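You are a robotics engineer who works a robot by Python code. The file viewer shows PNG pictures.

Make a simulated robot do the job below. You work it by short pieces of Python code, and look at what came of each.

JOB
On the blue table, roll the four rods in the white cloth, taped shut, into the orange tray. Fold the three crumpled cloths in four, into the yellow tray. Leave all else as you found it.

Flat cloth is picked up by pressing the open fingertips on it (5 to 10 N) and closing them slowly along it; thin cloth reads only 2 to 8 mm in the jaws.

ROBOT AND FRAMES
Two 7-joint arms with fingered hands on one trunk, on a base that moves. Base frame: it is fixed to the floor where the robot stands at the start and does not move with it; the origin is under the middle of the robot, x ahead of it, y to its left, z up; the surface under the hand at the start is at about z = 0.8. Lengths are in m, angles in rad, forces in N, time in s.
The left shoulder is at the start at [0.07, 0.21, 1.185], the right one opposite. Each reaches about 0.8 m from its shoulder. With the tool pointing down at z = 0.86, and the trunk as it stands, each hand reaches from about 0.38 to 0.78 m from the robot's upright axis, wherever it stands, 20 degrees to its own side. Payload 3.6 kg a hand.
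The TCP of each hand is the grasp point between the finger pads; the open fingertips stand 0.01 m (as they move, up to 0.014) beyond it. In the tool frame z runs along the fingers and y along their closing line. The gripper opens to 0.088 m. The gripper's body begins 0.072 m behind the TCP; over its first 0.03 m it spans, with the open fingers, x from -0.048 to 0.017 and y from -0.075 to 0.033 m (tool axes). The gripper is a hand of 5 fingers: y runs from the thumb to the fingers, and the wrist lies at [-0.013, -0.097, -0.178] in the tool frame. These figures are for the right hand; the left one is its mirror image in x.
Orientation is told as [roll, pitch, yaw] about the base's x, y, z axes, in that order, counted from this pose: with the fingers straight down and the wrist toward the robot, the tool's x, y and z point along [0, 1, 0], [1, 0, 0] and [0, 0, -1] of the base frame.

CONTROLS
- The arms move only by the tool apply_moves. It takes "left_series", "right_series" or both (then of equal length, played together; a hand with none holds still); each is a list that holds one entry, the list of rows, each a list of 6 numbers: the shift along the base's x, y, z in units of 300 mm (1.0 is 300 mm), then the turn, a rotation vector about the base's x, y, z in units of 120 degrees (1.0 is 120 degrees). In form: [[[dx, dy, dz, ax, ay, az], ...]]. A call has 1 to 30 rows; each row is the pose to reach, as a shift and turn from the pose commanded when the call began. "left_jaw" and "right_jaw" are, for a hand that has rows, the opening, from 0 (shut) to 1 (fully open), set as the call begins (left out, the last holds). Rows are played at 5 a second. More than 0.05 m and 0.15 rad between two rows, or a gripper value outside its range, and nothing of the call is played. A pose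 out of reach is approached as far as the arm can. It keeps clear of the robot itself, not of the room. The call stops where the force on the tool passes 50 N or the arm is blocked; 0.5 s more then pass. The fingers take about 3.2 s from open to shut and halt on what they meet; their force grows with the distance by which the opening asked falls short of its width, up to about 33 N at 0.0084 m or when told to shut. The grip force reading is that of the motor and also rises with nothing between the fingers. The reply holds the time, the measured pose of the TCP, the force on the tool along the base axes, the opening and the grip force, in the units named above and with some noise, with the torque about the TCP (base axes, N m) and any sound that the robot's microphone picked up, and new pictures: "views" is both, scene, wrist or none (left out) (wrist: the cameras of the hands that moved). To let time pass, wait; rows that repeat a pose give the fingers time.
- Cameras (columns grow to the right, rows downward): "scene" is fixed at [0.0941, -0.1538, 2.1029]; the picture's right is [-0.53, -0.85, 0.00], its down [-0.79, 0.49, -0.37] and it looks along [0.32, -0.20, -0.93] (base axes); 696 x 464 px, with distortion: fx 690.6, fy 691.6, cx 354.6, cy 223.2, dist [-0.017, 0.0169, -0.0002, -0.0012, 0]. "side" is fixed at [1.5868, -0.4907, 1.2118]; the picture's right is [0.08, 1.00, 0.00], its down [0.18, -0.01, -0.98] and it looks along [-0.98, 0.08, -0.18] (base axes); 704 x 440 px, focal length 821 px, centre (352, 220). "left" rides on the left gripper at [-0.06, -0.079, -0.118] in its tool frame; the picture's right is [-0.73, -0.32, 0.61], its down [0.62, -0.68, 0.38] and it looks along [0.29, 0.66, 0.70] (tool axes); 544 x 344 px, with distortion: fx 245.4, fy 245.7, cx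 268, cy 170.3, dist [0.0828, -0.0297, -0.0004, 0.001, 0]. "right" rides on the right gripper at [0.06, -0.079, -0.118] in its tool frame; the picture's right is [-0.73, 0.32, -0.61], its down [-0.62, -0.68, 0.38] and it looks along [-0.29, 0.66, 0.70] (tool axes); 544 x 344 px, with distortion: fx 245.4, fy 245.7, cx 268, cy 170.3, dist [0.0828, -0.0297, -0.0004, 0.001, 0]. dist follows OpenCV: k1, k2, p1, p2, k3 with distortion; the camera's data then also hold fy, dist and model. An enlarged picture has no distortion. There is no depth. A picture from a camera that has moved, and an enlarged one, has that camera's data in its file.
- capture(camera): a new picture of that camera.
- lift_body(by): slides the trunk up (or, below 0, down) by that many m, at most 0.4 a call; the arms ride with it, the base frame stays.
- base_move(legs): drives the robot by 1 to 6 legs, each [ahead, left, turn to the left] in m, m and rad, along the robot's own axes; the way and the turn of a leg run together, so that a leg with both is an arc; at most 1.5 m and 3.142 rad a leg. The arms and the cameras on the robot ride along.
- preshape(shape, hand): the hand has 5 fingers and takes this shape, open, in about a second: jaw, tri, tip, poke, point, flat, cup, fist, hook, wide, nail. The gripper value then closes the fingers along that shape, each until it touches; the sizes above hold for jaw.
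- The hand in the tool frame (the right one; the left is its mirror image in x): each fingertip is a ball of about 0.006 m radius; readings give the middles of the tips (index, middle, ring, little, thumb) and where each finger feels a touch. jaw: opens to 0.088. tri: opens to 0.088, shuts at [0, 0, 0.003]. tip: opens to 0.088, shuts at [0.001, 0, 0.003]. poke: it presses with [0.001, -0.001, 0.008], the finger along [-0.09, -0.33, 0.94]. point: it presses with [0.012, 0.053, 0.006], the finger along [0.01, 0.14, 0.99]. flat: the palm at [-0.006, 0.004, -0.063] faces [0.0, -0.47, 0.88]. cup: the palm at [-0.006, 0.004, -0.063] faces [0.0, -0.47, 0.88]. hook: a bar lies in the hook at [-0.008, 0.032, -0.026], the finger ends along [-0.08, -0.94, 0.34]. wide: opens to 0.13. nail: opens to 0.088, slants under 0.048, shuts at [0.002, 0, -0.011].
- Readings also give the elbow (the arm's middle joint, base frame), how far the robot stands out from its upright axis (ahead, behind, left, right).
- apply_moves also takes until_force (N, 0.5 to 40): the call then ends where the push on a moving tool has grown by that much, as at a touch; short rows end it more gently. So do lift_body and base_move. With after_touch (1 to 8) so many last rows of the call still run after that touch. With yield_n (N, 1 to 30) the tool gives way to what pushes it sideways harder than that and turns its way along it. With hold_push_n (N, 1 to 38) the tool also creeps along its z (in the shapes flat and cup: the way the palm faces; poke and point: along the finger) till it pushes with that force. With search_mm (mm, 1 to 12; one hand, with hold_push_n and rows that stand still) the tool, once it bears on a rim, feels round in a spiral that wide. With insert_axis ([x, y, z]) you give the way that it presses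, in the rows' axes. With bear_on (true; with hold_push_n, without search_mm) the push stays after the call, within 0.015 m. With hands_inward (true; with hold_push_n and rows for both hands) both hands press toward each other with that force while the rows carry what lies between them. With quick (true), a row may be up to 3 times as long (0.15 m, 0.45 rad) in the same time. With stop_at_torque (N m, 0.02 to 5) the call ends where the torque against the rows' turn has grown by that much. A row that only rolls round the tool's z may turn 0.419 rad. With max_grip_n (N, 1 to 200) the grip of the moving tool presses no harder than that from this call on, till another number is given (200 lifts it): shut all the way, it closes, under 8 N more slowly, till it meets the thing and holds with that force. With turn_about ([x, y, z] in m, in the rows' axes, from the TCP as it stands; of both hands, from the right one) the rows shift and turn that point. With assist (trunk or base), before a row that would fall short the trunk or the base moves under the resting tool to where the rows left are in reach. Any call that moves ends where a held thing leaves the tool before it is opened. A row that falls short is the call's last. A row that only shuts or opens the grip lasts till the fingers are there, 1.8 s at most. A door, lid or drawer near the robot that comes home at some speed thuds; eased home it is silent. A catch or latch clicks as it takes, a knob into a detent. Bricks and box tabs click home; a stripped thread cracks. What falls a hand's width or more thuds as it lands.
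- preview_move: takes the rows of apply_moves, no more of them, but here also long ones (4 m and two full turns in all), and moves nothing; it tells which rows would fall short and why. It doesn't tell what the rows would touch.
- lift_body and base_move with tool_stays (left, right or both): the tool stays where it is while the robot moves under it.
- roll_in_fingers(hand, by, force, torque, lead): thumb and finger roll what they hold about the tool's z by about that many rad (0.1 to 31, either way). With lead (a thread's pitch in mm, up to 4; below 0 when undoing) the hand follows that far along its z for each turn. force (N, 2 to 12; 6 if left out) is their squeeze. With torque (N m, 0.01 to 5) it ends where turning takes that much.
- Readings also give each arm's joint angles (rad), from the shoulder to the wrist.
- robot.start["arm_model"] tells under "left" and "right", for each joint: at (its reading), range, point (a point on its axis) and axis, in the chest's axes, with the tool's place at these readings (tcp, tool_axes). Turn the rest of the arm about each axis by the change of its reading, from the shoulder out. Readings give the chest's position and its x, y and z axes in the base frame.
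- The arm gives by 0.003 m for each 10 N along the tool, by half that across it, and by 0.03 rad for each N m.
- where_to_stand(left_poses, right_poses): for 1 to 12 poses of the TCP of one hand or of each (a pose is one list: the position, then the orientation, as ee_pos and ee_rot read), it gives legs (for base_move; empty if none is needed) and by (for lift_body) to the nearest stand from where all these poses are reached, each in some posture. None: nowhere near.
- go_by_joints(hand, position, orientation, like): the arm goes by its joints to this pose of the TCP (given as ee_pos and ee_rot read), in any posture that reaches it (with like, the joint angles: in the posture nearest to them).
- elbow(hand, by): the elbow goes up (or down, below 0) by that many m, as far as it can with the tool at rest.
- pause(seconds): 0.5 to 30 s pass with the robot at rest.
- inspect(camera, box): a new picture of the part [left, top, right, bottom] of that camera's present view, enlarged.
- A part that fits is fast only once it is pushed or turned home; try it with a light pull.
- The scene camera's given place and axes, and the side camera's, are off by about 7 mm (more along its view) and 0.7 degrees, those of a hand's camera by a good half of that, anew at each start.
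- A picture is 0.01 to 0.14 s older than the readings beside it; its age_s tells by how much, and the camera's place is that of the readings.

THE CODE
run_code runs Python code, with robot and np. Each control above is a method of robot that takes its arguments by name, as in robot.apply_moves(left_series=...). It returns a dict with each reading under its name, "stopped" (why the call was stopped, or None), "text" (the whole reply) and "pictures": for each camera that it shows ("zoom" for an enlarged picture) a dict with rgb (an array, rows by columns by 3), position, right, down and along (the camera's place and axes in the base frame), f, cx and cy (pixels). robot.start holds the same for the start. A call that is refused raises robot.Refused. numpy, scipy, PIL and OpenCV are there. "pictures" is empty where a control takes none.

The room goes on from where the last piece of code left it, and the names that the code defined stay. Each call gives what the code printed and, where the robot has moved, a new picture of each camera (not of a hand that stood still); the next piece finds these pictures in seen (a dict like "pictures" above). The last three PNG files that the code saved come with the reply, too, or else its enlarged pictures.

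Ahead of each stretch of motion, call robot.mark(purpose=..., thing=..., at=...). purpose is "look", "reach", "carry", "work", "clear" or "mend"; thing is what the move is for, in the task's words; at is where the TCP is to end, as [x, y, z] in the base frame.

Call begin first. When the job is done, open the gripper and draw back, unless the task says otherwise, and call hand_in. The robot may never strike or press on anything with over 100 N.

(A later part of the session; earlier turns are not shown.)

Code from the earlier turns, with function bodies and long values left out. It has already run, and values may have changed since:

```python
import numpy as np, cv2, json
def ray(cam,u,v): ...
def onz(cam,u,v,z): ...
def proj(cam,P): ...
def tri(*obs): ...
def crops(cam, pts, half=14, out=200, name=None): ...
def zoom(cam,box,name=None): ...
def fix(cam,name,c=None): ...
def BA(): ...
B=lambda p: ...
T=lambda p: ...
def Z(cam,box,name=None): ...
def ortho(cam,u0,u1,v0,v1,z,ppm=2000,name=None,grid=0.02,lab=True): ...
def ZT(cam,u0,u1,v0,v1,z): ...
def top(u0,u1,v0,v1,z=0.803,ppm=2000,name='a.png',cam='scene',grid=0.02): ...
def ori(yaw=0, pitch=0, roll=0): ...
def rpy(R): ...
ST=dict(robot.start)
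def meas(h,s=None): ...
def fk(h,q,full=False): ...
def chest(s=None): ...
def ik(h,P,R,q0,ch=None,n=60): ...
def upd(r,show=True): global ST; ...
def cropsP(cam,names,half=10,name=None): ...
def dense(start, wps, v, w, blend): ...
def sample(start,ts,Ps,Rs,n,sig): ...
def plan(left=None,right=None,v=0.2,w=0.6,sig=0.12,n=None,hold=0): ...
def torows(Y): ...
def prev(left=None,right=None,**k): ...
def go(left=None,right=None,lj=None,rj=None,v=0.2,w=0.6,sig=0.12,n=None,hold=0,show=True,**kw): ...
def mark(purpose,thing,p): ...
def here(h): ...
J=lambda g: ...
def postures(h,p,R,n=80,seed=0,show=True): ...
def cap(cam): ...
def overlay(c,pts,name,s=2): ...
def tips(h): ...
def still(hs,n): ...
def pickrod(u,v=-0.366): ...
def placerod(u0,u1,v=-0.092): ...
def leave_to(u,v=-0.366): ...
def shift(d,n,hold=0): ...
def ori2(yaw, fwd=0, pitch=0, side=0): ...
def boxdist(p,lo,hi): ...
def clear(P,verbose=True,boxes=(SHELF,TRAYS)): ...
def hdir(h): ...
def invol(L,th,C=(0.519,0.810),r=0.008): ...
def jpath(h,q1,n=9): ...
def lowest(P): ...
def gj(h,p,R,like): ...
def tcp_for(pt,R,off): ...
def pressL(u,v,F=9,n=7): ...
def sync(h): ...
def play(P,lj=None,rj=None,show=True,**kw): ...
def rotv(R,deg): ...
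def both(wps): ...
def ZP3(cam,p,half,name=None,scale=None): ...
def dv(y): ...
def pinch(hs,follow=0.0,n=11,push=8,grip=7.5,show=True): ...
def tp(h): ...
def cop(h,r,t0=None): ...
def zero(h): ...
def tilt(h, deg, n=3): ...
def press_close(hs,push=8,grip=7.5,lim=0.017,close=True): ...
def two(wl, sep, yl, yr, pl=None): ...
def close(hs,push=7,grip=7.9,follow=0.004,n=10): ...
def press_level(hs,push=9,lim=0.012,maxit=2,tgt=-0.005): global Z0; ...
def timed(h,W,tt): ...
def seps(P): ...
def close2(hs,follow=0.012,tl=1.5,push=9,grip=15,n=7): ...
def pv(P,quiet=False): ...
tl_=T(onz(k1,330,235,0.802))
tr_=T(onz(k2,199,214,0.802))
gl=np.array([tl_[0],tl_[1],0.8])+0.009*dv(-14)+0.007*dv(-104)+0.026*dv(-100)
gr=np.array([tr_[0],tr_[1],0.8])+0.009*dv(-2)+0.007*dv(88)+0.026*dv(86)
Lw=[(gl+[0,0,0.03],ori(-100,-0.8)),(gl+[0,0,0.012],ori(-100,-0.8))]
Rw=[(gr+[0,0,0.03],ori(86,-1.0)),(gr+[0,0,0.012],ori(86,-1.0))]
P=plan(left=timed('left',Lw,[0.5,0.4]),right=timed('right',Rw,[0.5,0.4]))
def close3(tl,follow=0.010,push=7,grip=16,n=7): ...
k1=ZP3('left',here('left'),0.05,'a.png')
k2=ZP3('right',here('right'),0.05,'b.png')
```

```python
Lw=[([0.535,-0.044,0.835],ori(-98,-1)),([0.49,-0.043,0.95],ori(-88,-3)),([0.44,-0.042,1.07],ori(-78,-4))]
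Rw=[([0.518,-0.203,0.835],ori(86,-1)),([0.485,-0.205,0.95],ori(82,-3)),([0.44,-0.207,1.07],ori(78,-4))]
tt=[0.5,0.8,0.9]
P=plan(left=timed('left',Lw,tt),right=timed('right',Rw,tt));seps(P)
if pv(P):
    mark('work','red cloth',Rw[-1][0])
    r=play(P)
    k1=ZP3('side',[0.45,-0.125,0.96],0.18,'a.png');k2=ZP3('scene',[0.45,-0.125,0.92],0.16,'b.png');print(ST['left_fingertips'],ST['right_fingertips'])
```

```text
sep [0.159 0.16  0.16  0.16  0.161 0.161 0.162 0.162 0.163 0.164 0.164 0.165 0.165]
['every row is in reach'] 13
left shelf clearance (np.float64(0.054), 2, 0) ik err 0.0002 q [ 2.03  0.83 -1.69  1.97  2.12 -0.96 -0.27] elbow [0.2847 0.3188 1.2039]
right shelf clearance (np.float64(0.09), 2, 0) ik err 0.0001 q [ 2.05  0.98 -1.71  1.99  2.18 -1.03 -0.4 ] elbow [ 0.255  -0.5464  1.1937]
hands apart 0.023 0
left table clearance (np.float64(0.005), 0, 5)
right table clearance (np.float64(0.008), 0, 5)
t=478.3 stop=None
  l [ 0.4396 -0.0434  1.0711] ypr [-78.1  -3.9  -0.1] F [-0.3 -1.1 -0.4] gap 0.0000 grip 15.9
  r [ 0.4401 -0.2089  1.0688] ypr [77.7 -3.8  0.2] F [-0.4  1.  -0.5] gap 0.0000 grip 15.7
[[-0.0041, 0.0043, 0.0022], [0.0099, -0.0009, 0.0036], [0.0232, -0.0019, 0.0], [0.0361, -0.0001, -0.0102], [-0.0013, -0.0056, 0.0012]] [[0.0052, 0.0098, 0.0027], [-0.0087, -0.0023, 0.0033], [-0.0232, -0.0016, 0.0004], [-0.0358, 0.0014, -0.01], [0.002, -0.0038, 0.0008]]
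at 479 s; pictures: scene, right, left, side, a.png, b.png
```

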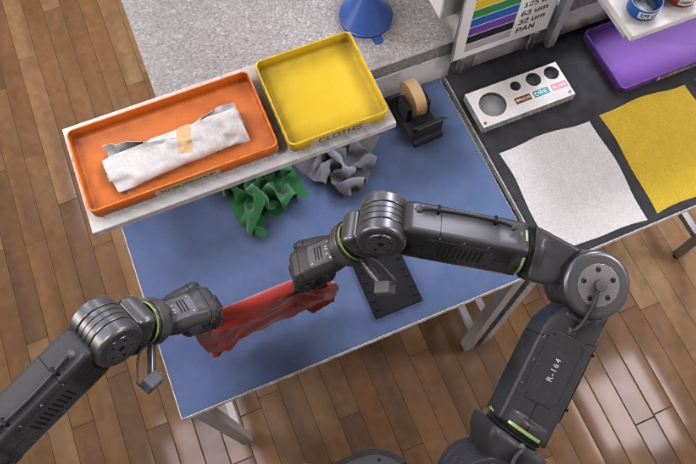

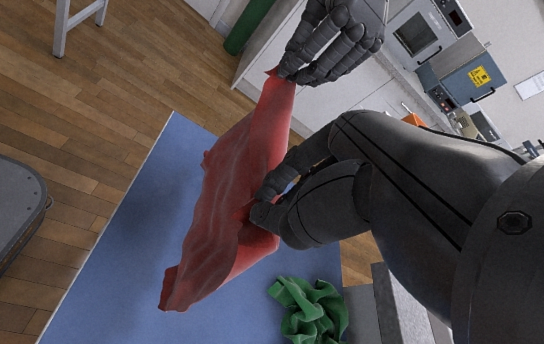

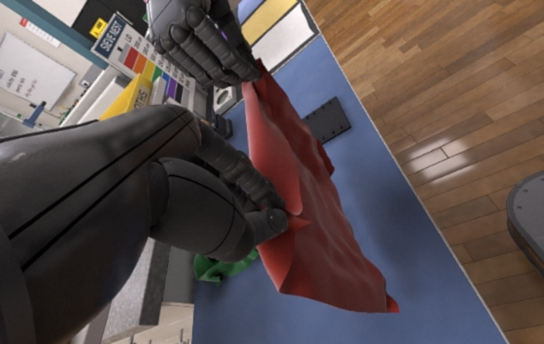

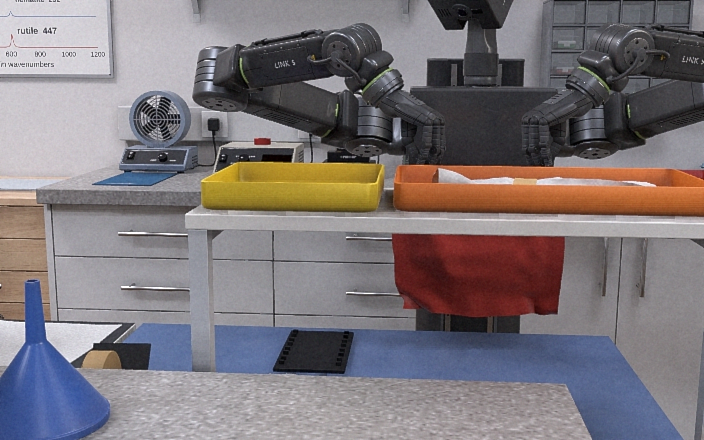

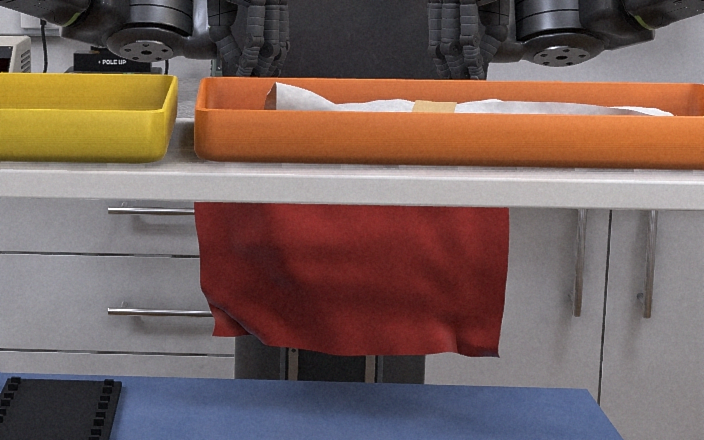

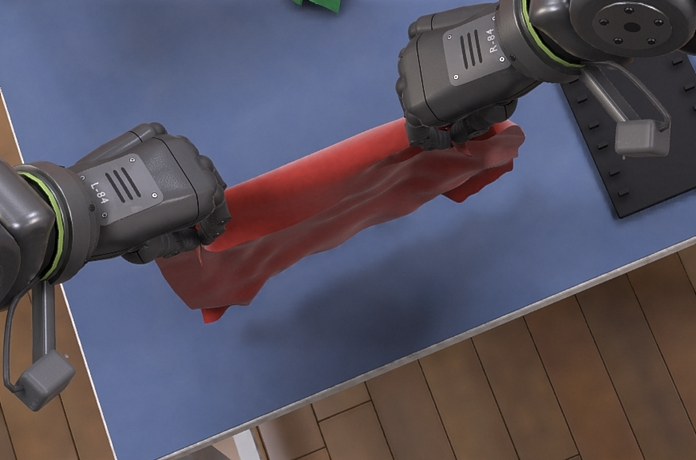

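```python
def both(wl,vm,sep,tt):
    Lw=[([w[0],vm+sep/2,w[1]],ori(-w[2],w[3])) for w in wl];Rw=[([w[0],vm-sep/2,w[1]],ori(w[2],w[3])) for w in wl]
    return plan(left=timed('left',Lw,tt),right=timed('right',Rw,tt))
P=both([(0.415,1.035,76,-4),(0.44,0.995,74,-4),(0.52,0.94,70,-4),(0.63,0.88,64,-4)],-0.126,0.166,[0.5,0.5,0.9,1.2]);seps(P)
if pv(P):
    mark('work','red cloth',[0.63,-0.209,0.88])
    r=play(P)
    top(0.36,0.70,-0.33,0.1,0.803,2000,'c.png');
```

```text
sep [0.166 0.166 0.166 0.166 0.166 0.166 0.166 0.166 0.166 0.166 0.166 0.166 0.166 0.166 0.166 0.166 0.166 0.166]
['every row is in reach'] 18
left shelf clearance (np.float64(0.013), 17, 0) ik err 0.0001 q [ 1.58  0.5  -1.78  1.24  2.01 -0.74 -0.57] elbow [0.3619 0.2317 1.1022]
right shelf clearance (np.float64(0.013), 17, 0) ik err 0.0002 q [ 1.59  0.61 -1.8   1.26  2.1  -0.76 -0.7 ] elbow [ 0.3473 -0.4611  1.1056]
hands apart 0.04 0
left table clearance (np.float64(0.078), 17, 5)
right table clearance (np.float64(0.078), 17, 5)
t=485.0 stop=None
  l [ 0.6298 -0.043   0.8795] ypr [-64.2  -3.9  -0.3] F [-0.2 -2.9  0.4] gap 0.0000 grip 16.2
  r [ 0.6297 -0.2086  0.8801] ypr [64.  -3.9  0.2] F [-0.8  2.  -0.3] gap 0.0000 grip 16.0
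at 485 s; pictures: scene, right, left, side, c.png
```

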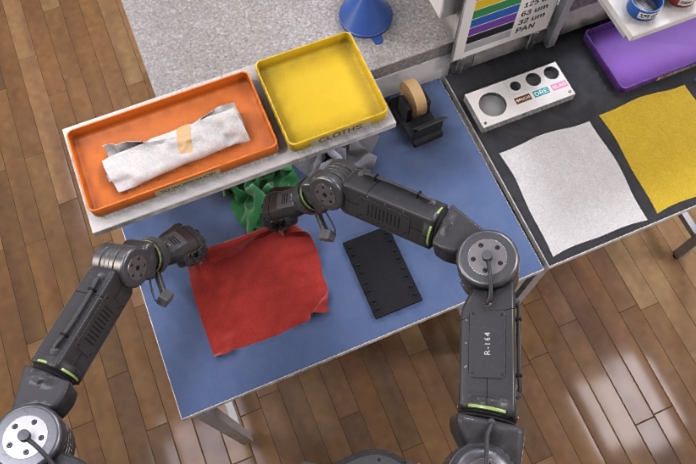

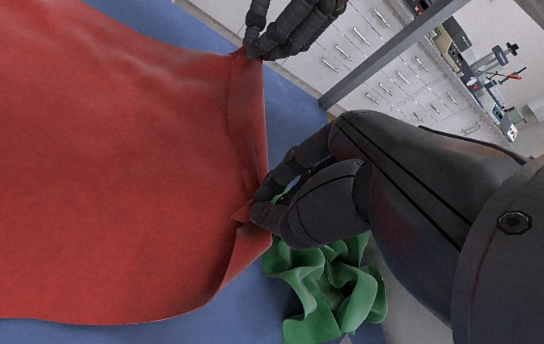

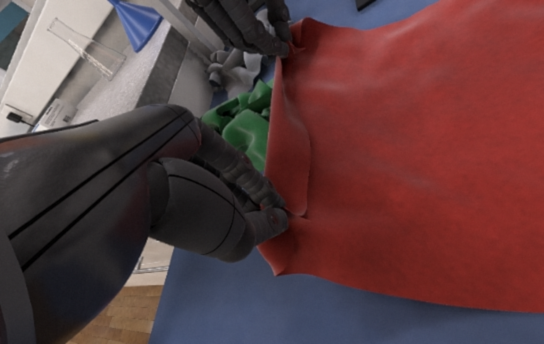

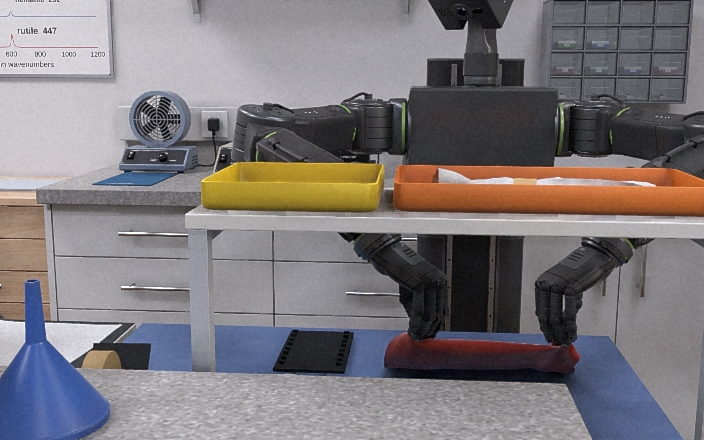

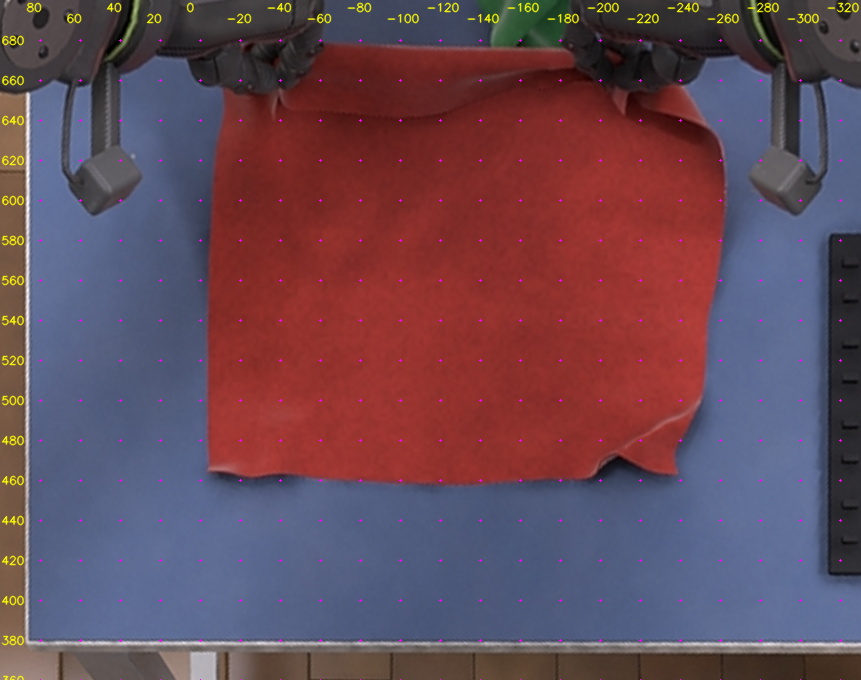

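```python
P=both([(0.58,0.89,70,-3),(0.52,0.872,78,-2),(0.481,0.834,84,-1)],-0.127,0.165,[0.6,0.6,0.7]);seps(P)
if pv(P):
    mark('work','red cloth',[0.481,-0.209,0.834])
    r=play(P)
    top(0.36,0.70,-0.33,0.1,0.803,2000,'c.png');k1=ZP3('left',[0.48,-0.04,0.81],0.07,'a.png');k2=ZP3('right',[0.48,-0.21,0.81],0.07,'b.png')
```

```text
sep [0.166 0.166 0.165 0.165 0.165 0.165 0.165 0.165 0.165 0.165 0.165 0.165]
['every row is in reach'] 12
left shelf clearance (np.float64(0.016), 0, 0) ik err 0.0001 q [ 1.57  0.71 -1.87  1.8   1.86 -0.69 -0.58] elbow [0.3296 0.2905 1.0951]
right shelf clearance (np.float64(0.016), 0, 0) ik err 0.0002 q [ 1.58  0.85 -1.88  1.81  1.96 -0.72 -0.76] elbow [ 0.3025 -0.5227  1.0989]
hands apart 0.033 11
left table clearance (np.float64(0.03), 11, 5)
right table clearance (np.float64(0.03), 11, 5)
t=488.0 stop=None
  l [ 0.4808 -0.0442  0.8336] ypr [-83.9  -1.1  -0.1] F [-0.1 -0.8 -0.3] gap 0.0000 grip 15.9
  r [ 0.4805 -0.2096  0.834 ] ypr [83.7 -0.9  0.1] F [-0.1 -0.   0. ] gap 0.0000 grip 15.8
at 488 s; pictures: scene, right, left, side, c.png, a.png, b.png
```

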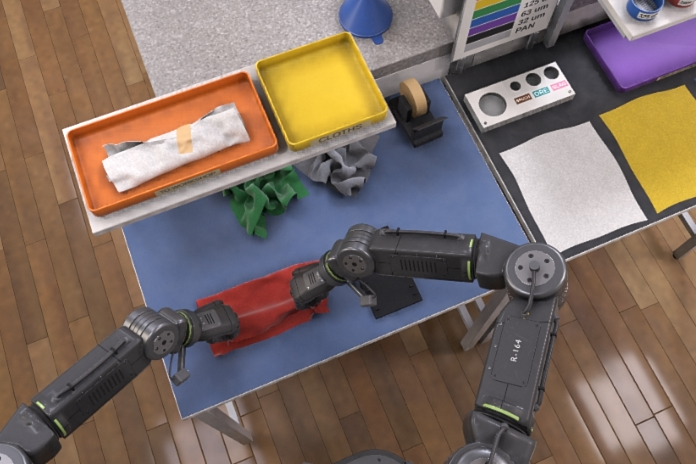

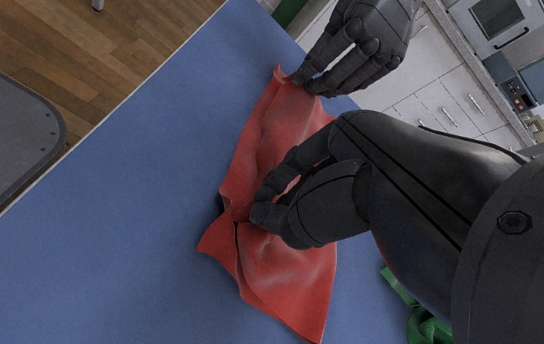

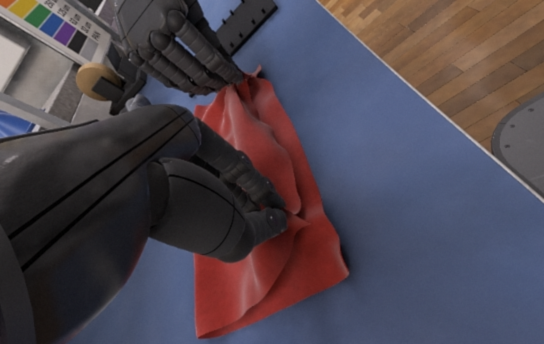

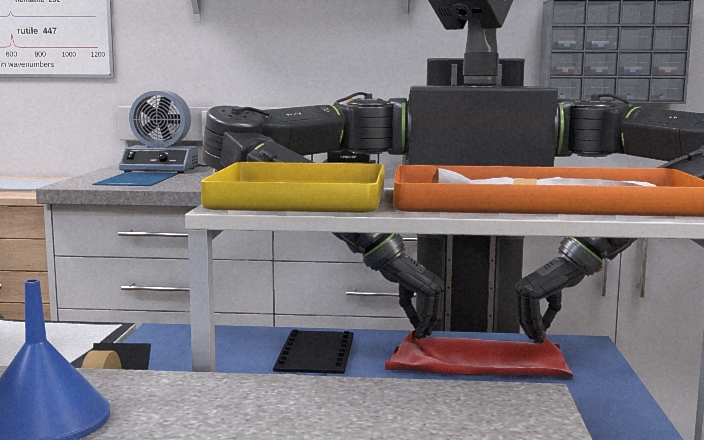

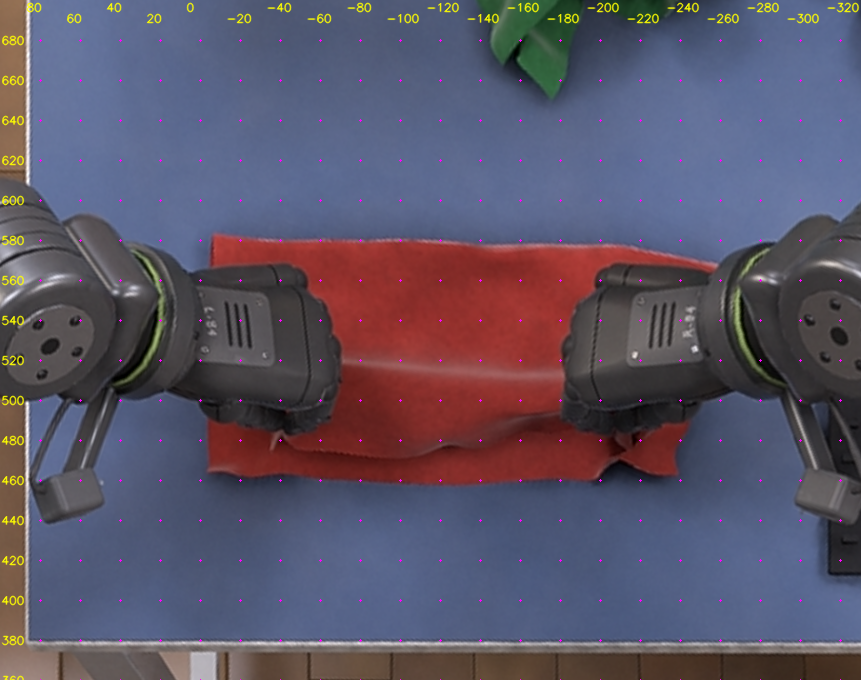

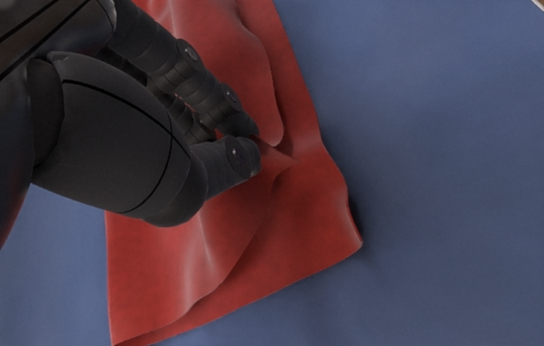

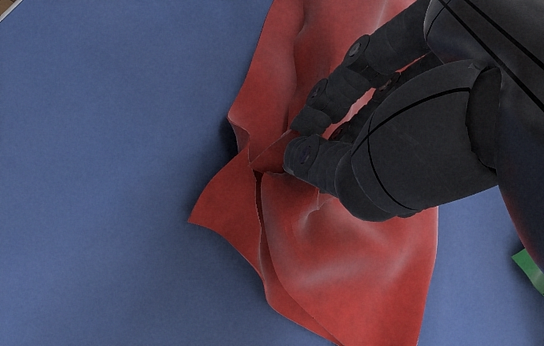

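```python
P=both([(0.476,0.8135,88,-8)],-0.127,0.165,[0.5])
play(P,show=False)
r=play({h:shift(-hdir(h)*0.017,7) for h in('left','right')},lj=J(0.04),rj=J(0.04),hold_push_n=2.5)
k1=ZP3('left',[0.48,-0.03,0.81],0.06,'a.png');k2=ZP3('right',[0.48,-0.22,0.81],0.06,'b.png');top(0.36,0.70,-0.33,0.1,0.803,2000,'c.png');
```

```text
t=491.2 stop=None
  l [ 0.4757 -0.0279  0.8145] ypr [-88.   -7.8   0.2] F [ 0.5 -3.1  2.2] gap 0.0399 grip 0.2
  r [ 0.4751 -0.2265  0.8143] ypr [87.8 -7.6 -0.1] F [-0.6  2.6  2.7] gap 0.0401 grip 0.1
at 491 s; pictures: scene, right, left, side, a.png, b.png, c.png
```

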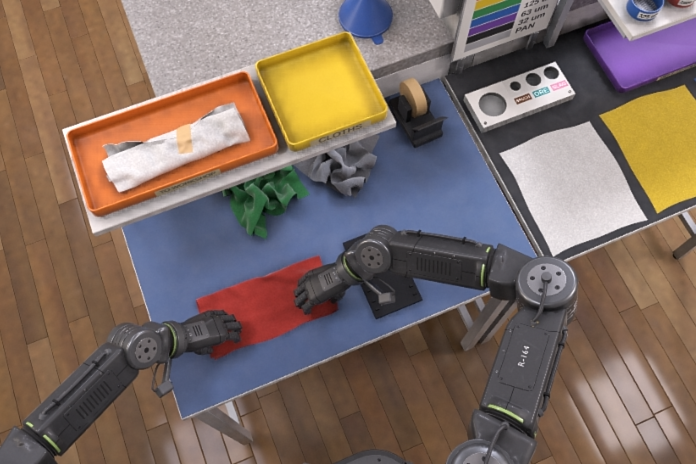

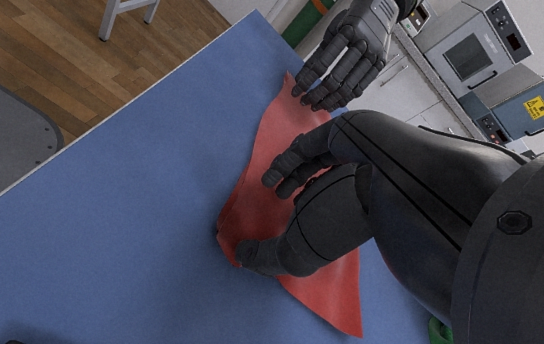

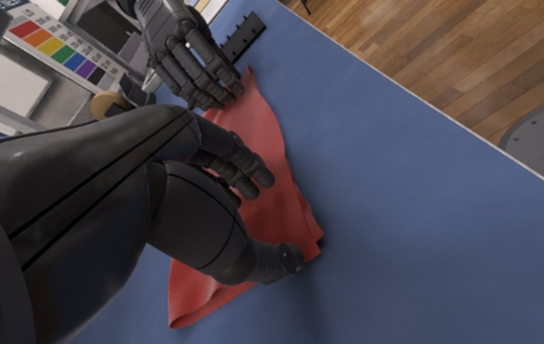

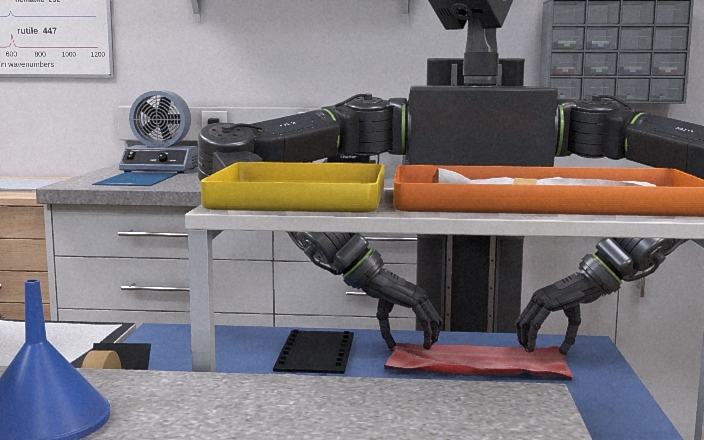

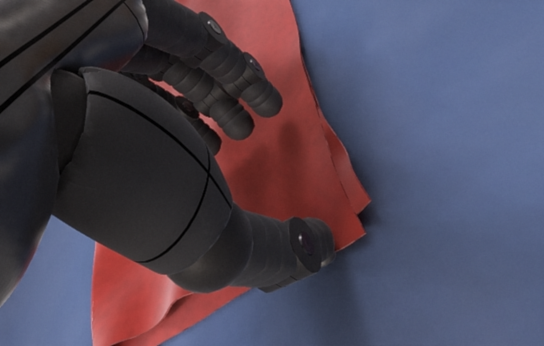

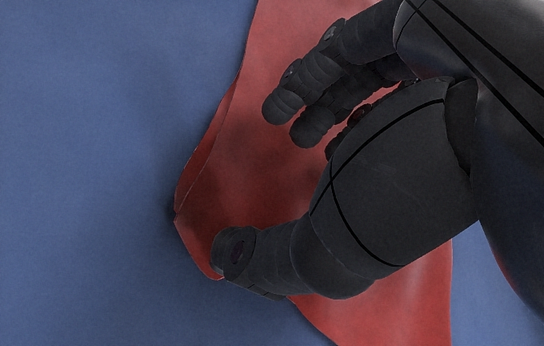

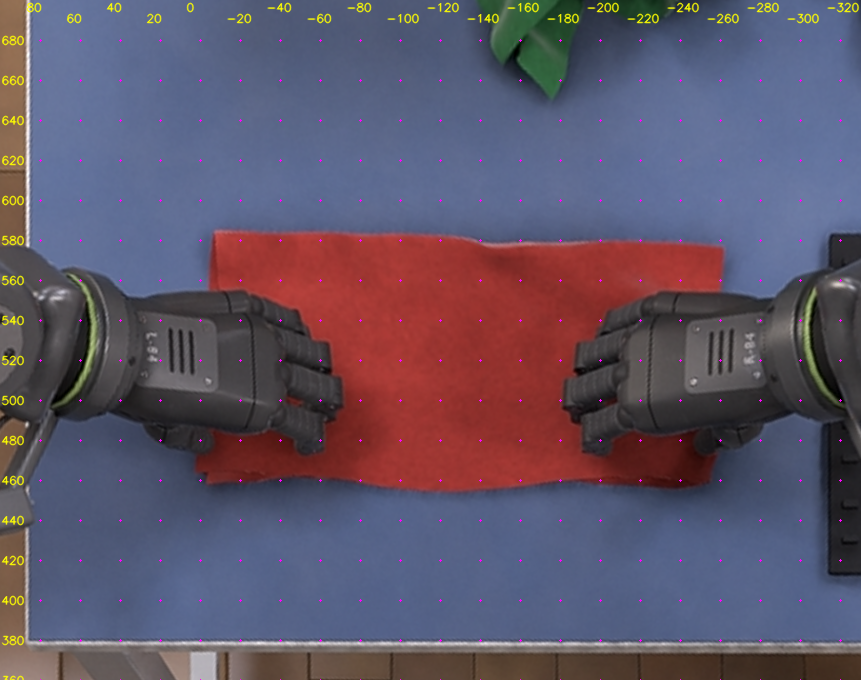

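```python
pl=here('left');pr=here('right')
gr=np.array([0.522,-0.132,0.8])
Lw=[(pl+[0,0.002,0.025],ori(-88,-6)),([0.47,0.04,0.89],ori(-55,-8)),([0.47,0.05,0.90],ori(-45,-10))]
Rw=[(pr+[0,-0.002,0.025],ori(88,-6)),(gr+[0,-0.004,0.045],ori(88,-0.5)),(gr+[0,0,0.0145],ori(88,-0.5))]
tt=[0.4,0.9,0.6]
P=plan(left=timed('left',Lw,tt),right=timed('right',Rw,tt))
if pv(P):
    mark('reach','red cloth',gr+[0,0,0.012])
    play(P,rj=J(0.044),show=False)
    r=press_level(['right'],push=9,lim=0.014,maxit=1,tgt=0.0)
    print(tp('right'))
    k1=ZP3('left',[0.49,-0.13,0.81],0.1,'a.png');top(0.36,0.70,-0.33,0.1,0.803,2000,'c.png');
```

```text
['every row is in reach'] 12
left shelf clearance (np.float64(0.132), 2, 0) ik err 0.0002 q [ 1.72  1.16 -1.92  2.22  1.14 -0.6   0.48] elbow [0.2241 0.3819 1.1183]
right shelf clearance (np.float64(0.081), 7, 0) ik err 0.0002 q [ 1.49  0.55 -1.82  1.52  2.   -0.76 -0.82] elbow [ 0.3532 -0.4465  1.0777]
hands apart 0.067 5
left table clearance (np.float64(0.017), 0, 5)
right table clearance (np.float64(0.01), 11, 5)
cop {'right': (array([ 0.0038, -0.0111]), np.float64(-10.8))} [None]
[[ 0.5181 -0.1033  0.8077]
 [ 0.5318 -0.1047  0.8079]
 [ 0.5474 -0.1046  0.8113]
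 [ 0.5595 -0.1026  0.8206]
 [ 0.5202 -0.1606  0.8077]]
at 496 s; pictures: scene, right, left, side, a.png, c.png
```

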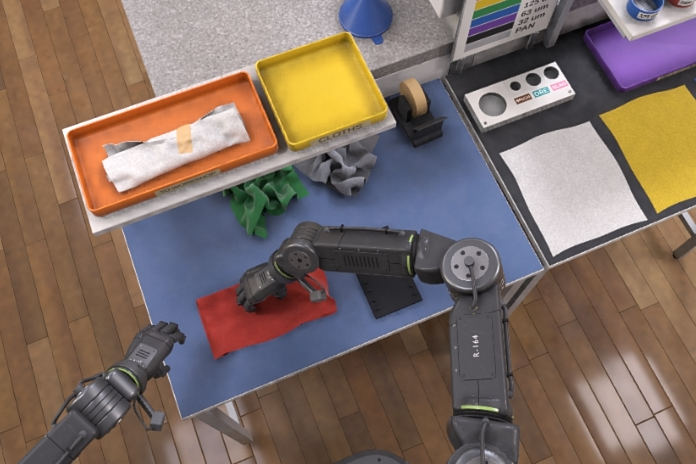

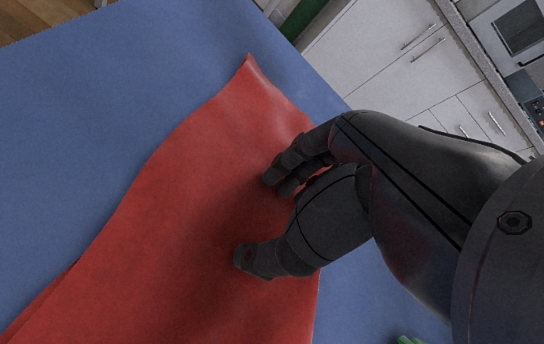

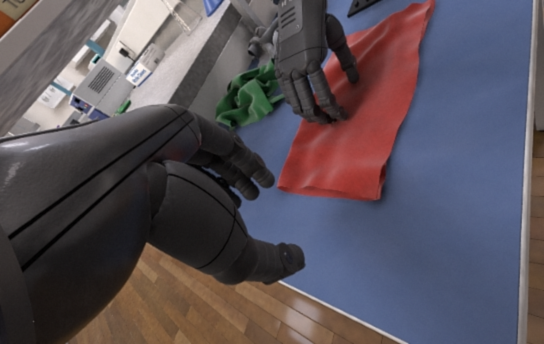

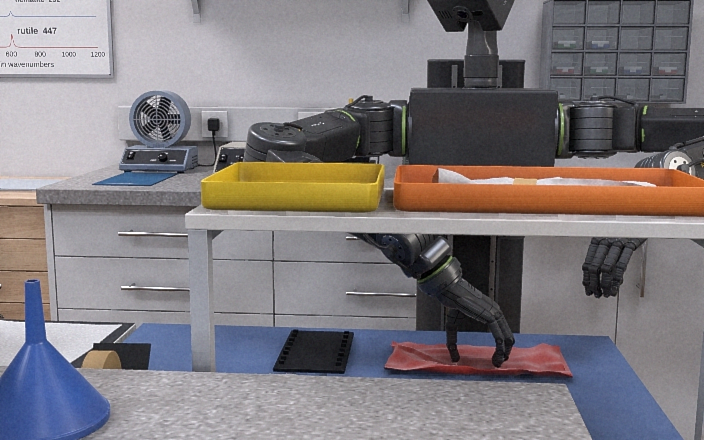

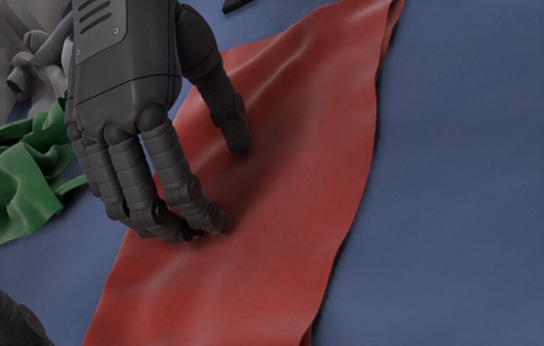

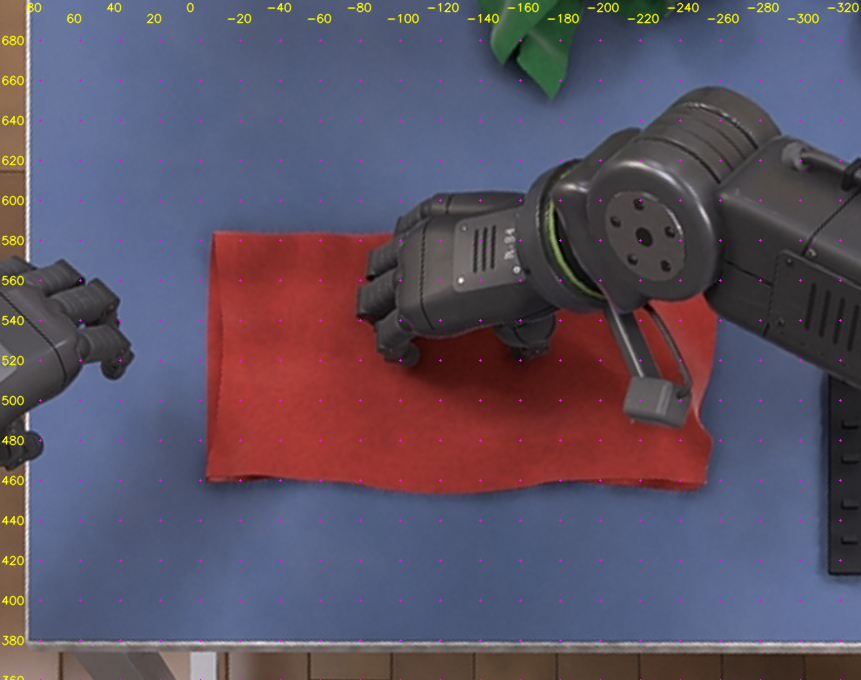

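```python
r=close3({'right':(0,0.4)},follow=0.003,push=8,grip=18,n=8)
k1=ZP3('left',[0.49,-0.13,0.81],0.1,'a.png');k2=ZP3('right',[0.49,-0.13,0.81],0.09,'b.png');top(0.36,0.70,-0.33,0.1,0.803,2000,'c.png');
```

```text
t=499.8 stop=None
  l [0.4693 0.0508 0.8995] ypr [-44.9 -10.2   0. ] F [-0.5 -0.9 -0.3] gap 0.0399 grip 0.1
  r [ 0.5223 -0.1307  0.8106] ypr [87.8 -0.5 -0.2] F [ 0.1 -3.5  7.7] gap 0.0000 grip 18.1
right [[0.0047, -0.0014, 0.0017], [-0.0069, -0.0016, 0.0027], [-0.023, -0.0018, -0.0002], [-0.0362, -0.0003, -0.0101], [0.0006, -0.0114, 0.0023]]
at 500 s; pictures: scene, right, side, a.png, b.png, c.png
```

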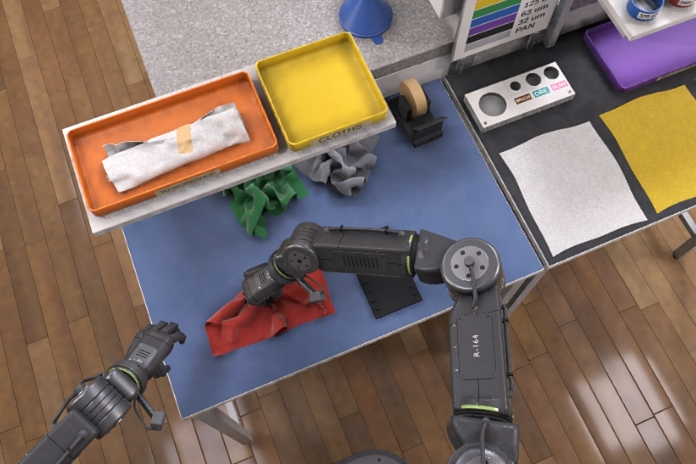

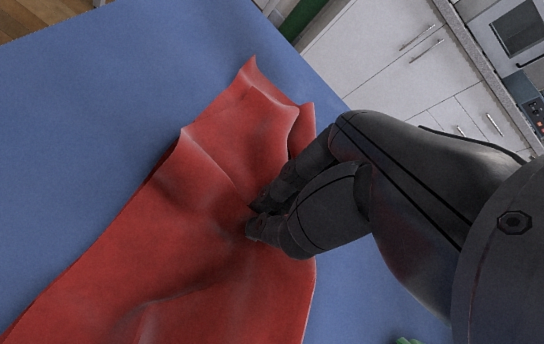

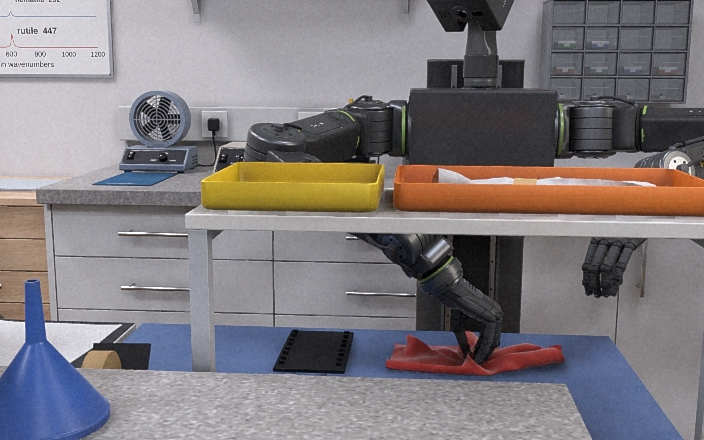

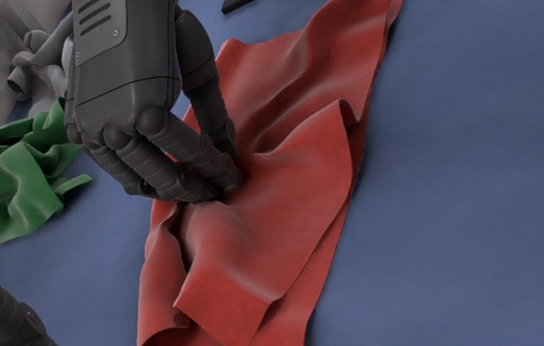

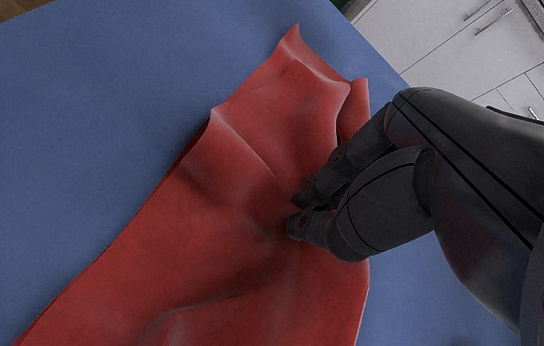

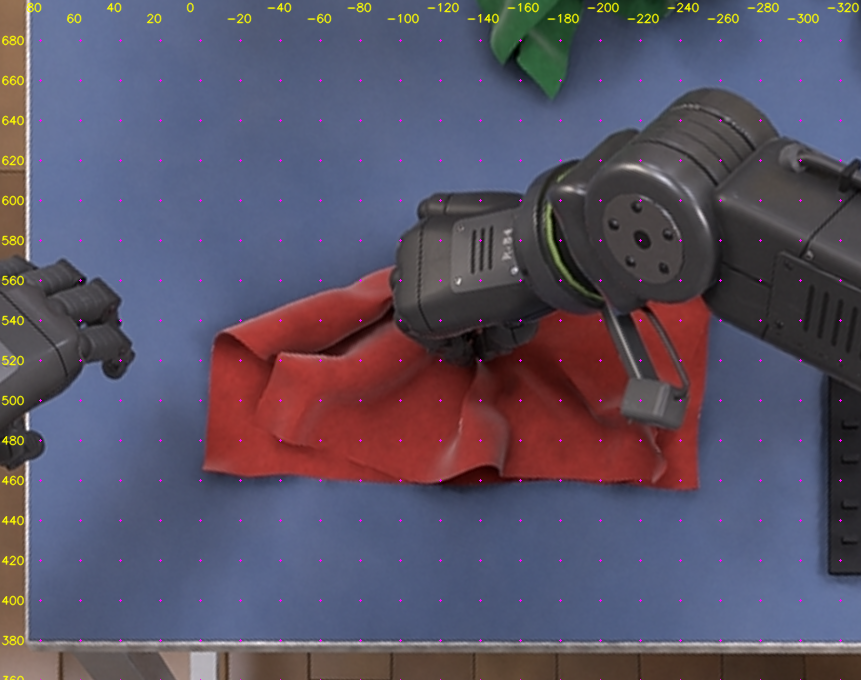

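```python
mark('mend','red cloth',here('right'))
Y=shift(-hdir('right')*0.002,8);Y[:,3:]=tilt('right',-0.3,8)[:,3:]
r=play({'right':Y},rj=J(0.046),hold_push_n=7)
k1=ZP3('left',[0.51,-0.10,0.81],0.1,'a.png');k2=ZP3('side',[0.52,-0.13,0.81],0.09,'b.png');top(0.36,0.70,-0.33,0.1,0.803,2000,'c.png');
```

```text
t=502.0 stop=None
  l [0.4693 0.0515 0.8995] ypr [-44.9 -10.2   0. ] F [-0.2 -1.2 -0.5] gap 0.0399 grip 0.1
  r [ 0.5221 -0.1303  0.8101] ypr [87.8 -0.7  0. ] F [-0.   0.9  6.3] gap 0.0289 grip 1.7
at 502 s; pictures: scene, right, side, a.png, b.png, c.png
```

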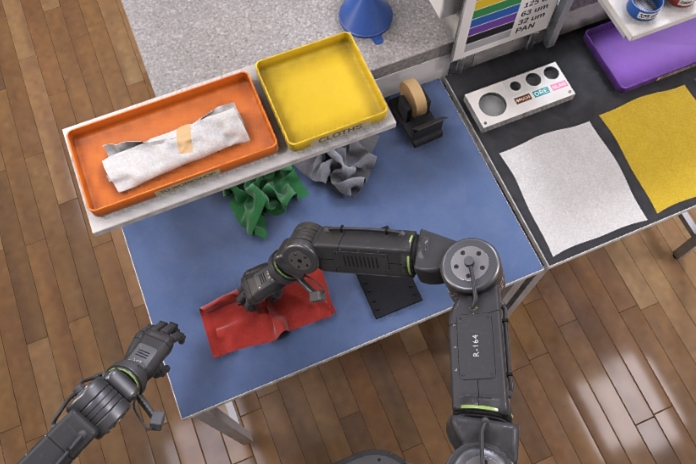

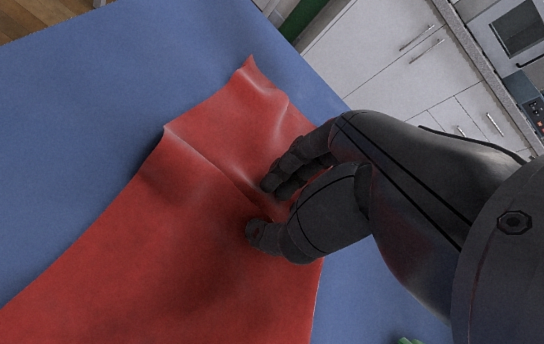

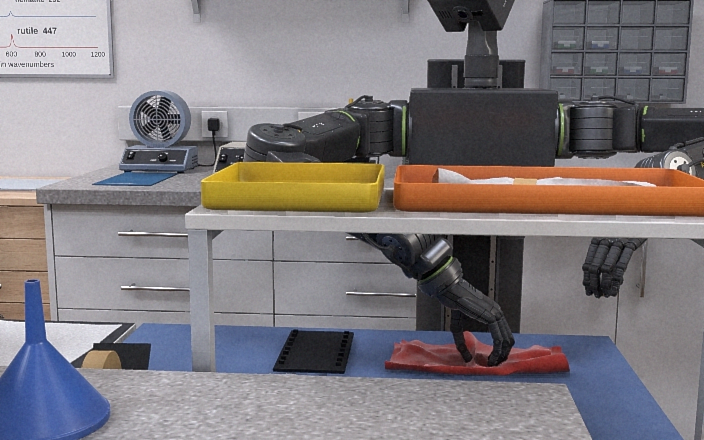

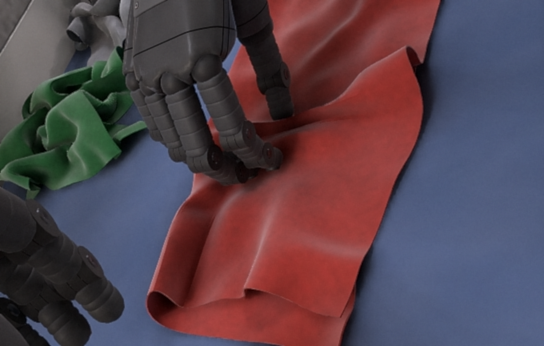

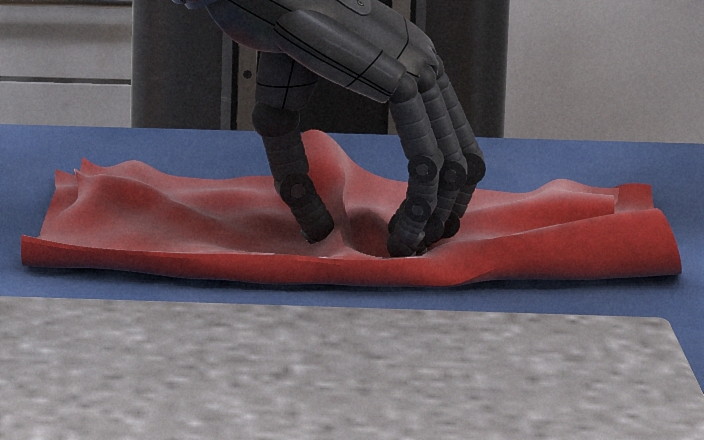

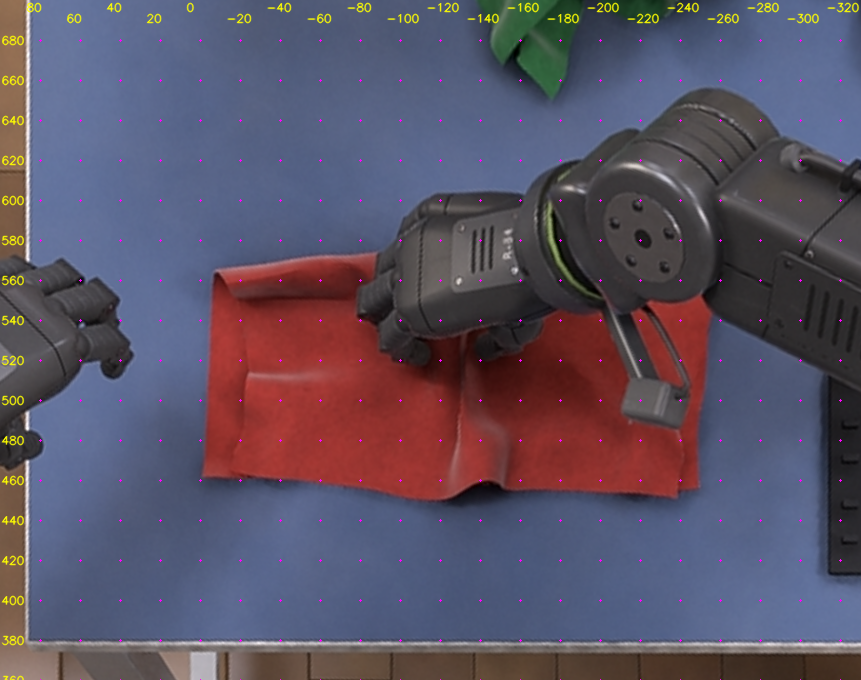

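```python
r=play(still(['right'],5),rj=J(0.062),hold_push_n=4.5)
k1=ZP3('left',[0.51,-0.10,0.81],0.1,'a.png');k2=ZP3('side',[0.52,-0.13,0.81],0.09,'b.png');top(0.36,0.70,-0.33,0.1,0.803,2000,'c.png');print(ST['right_fingertips'])
```

```text
t=504.3 stop=None
  l [0.4694 0.0517 0.8994] ypr [-44.9 -10.2   0. ] F [ 0.  -0.9 -0.6] gap 0.0399 grip 0.0
  r [ 0.5221 -0.1303  0.8105] ypr [87.8 -0.6 -0. ] F [-0.2  1.8  4.9] gap 0.0303 grip 2.2
[[0.0052, 0.0222, 0.0033], [-0.0089, 0.0201, 0.0041], [-0.0226, 0.0176, 0.0], [-0.0358, 0.019, -0.0104], [-0.0005, -0.018, 0.0016]]
at 504 s; pictures: scene, side, a.png, b.png, c.png
```

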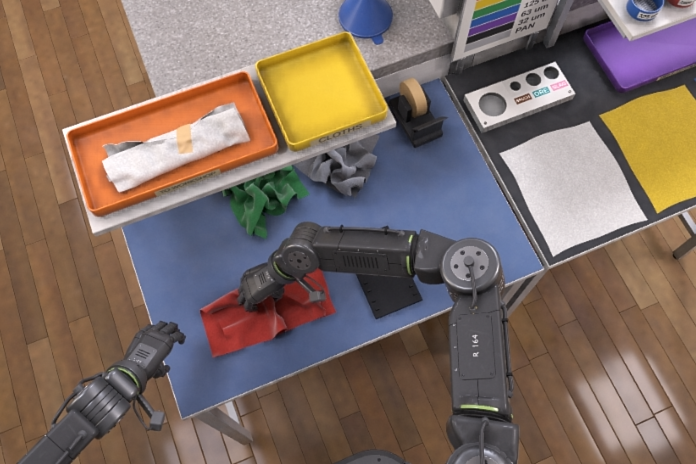

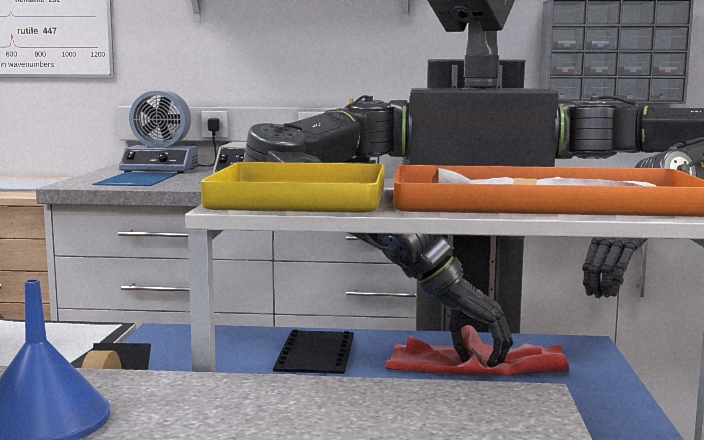

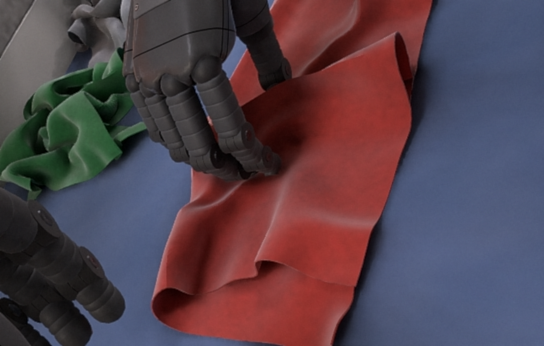

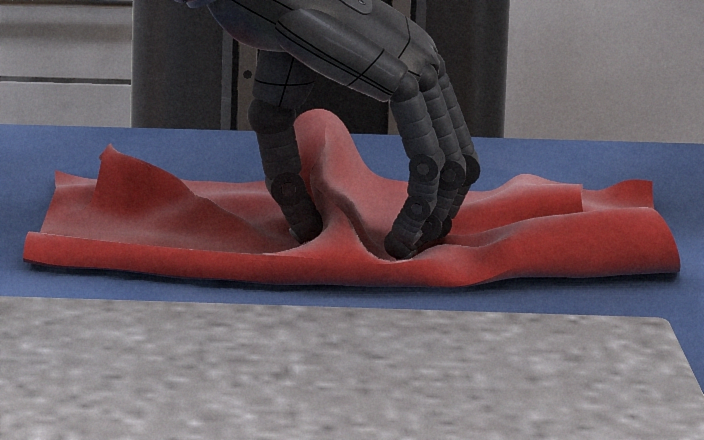

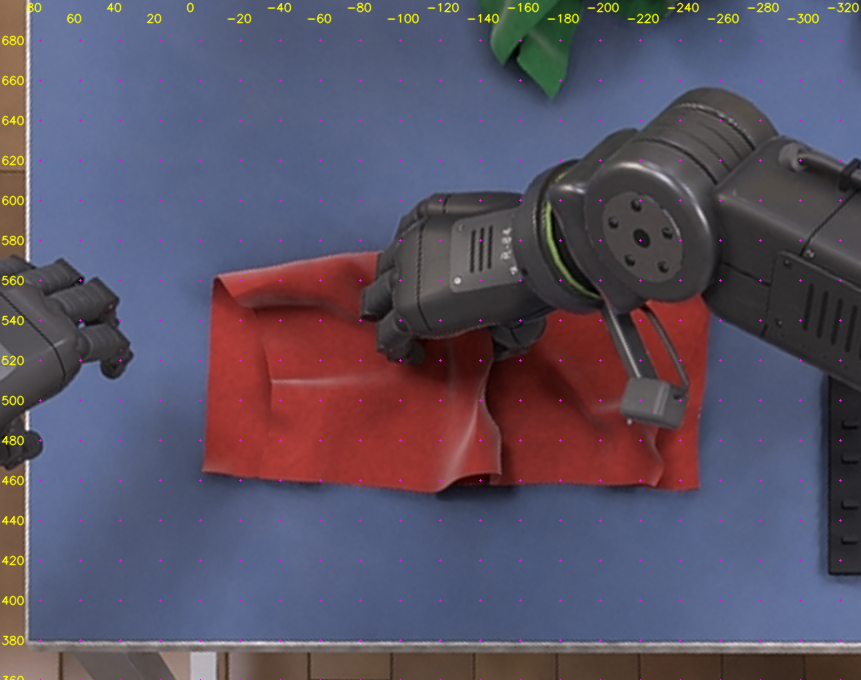

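```python
pr=here('right')
Lw=[([0.48,0.02,0.87],ori(-65,0)),([0.488,-0.028,0.84],ori(-88,5)),([0.488,-0.030,0.8145],ori(-88,5))]
Rw=[(pr+[0,0,0.04],ori(88,0)),([0.488,-0.232,0.842],ori(88,5)),([0.488,-0.23,0.8145],ori(88,5))]
tt=[0.6,0.8,0.5]
P=plan(left=timed('left',Lw,tt),right=timed('right',Rw,tt))
if pv(P):
    mark('mend','red cloth',[0.488,-0.254,0.813])
    play(P,rj=J(0.04),lj=J(0.04))
    top(0.36,0.70,-0.33,0.1,0.803,2000,'c.png');k1=ZP3('left',[0.49,-0.04,0.81],0.07,'a.png');k2=ZP3('right',[0.49,-0.22,0.81],0.07,'b.png')
```

```text
['every row is in reach'] 12
left shelf clearance (np.float64(0.112), 8, 0) ik err 0.0002 q [ 1.57  0.66 -1.89  1.71  1.87 -0.78 -0.67] elbow [0.3371 0.2785 1.0908]
right shelf clearance (np.float64(0.08), 3, 0) ik err 0.0002 q [ 1.56  0.82 -1.88  1.73  1.94 -0.83 -0.83] elbow [ 0.3078 -0.5142  1.092 ]
hands apart 0.038 4
left table clearance (np.float64(0.006), 11, 5)
right table clearance (np.float64(0.006), 11, 5)
t=507.3 stop=None
  l [ 0.4878 -0.031   0.8143] ypr [-87.7   5.2   0. ] F [-1.3 -0.7 -0.2] gap 0.0399 grip 0.0
  r [ 0.4879 -0.232   0.8145] ypr [87.6  4.9  0. ] F [-0.2 -0.8  0.4] gap 0.0394 grip 0.0
at 507 s; pictures: scene, right, left, side, c.png, a.png, b.png
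```

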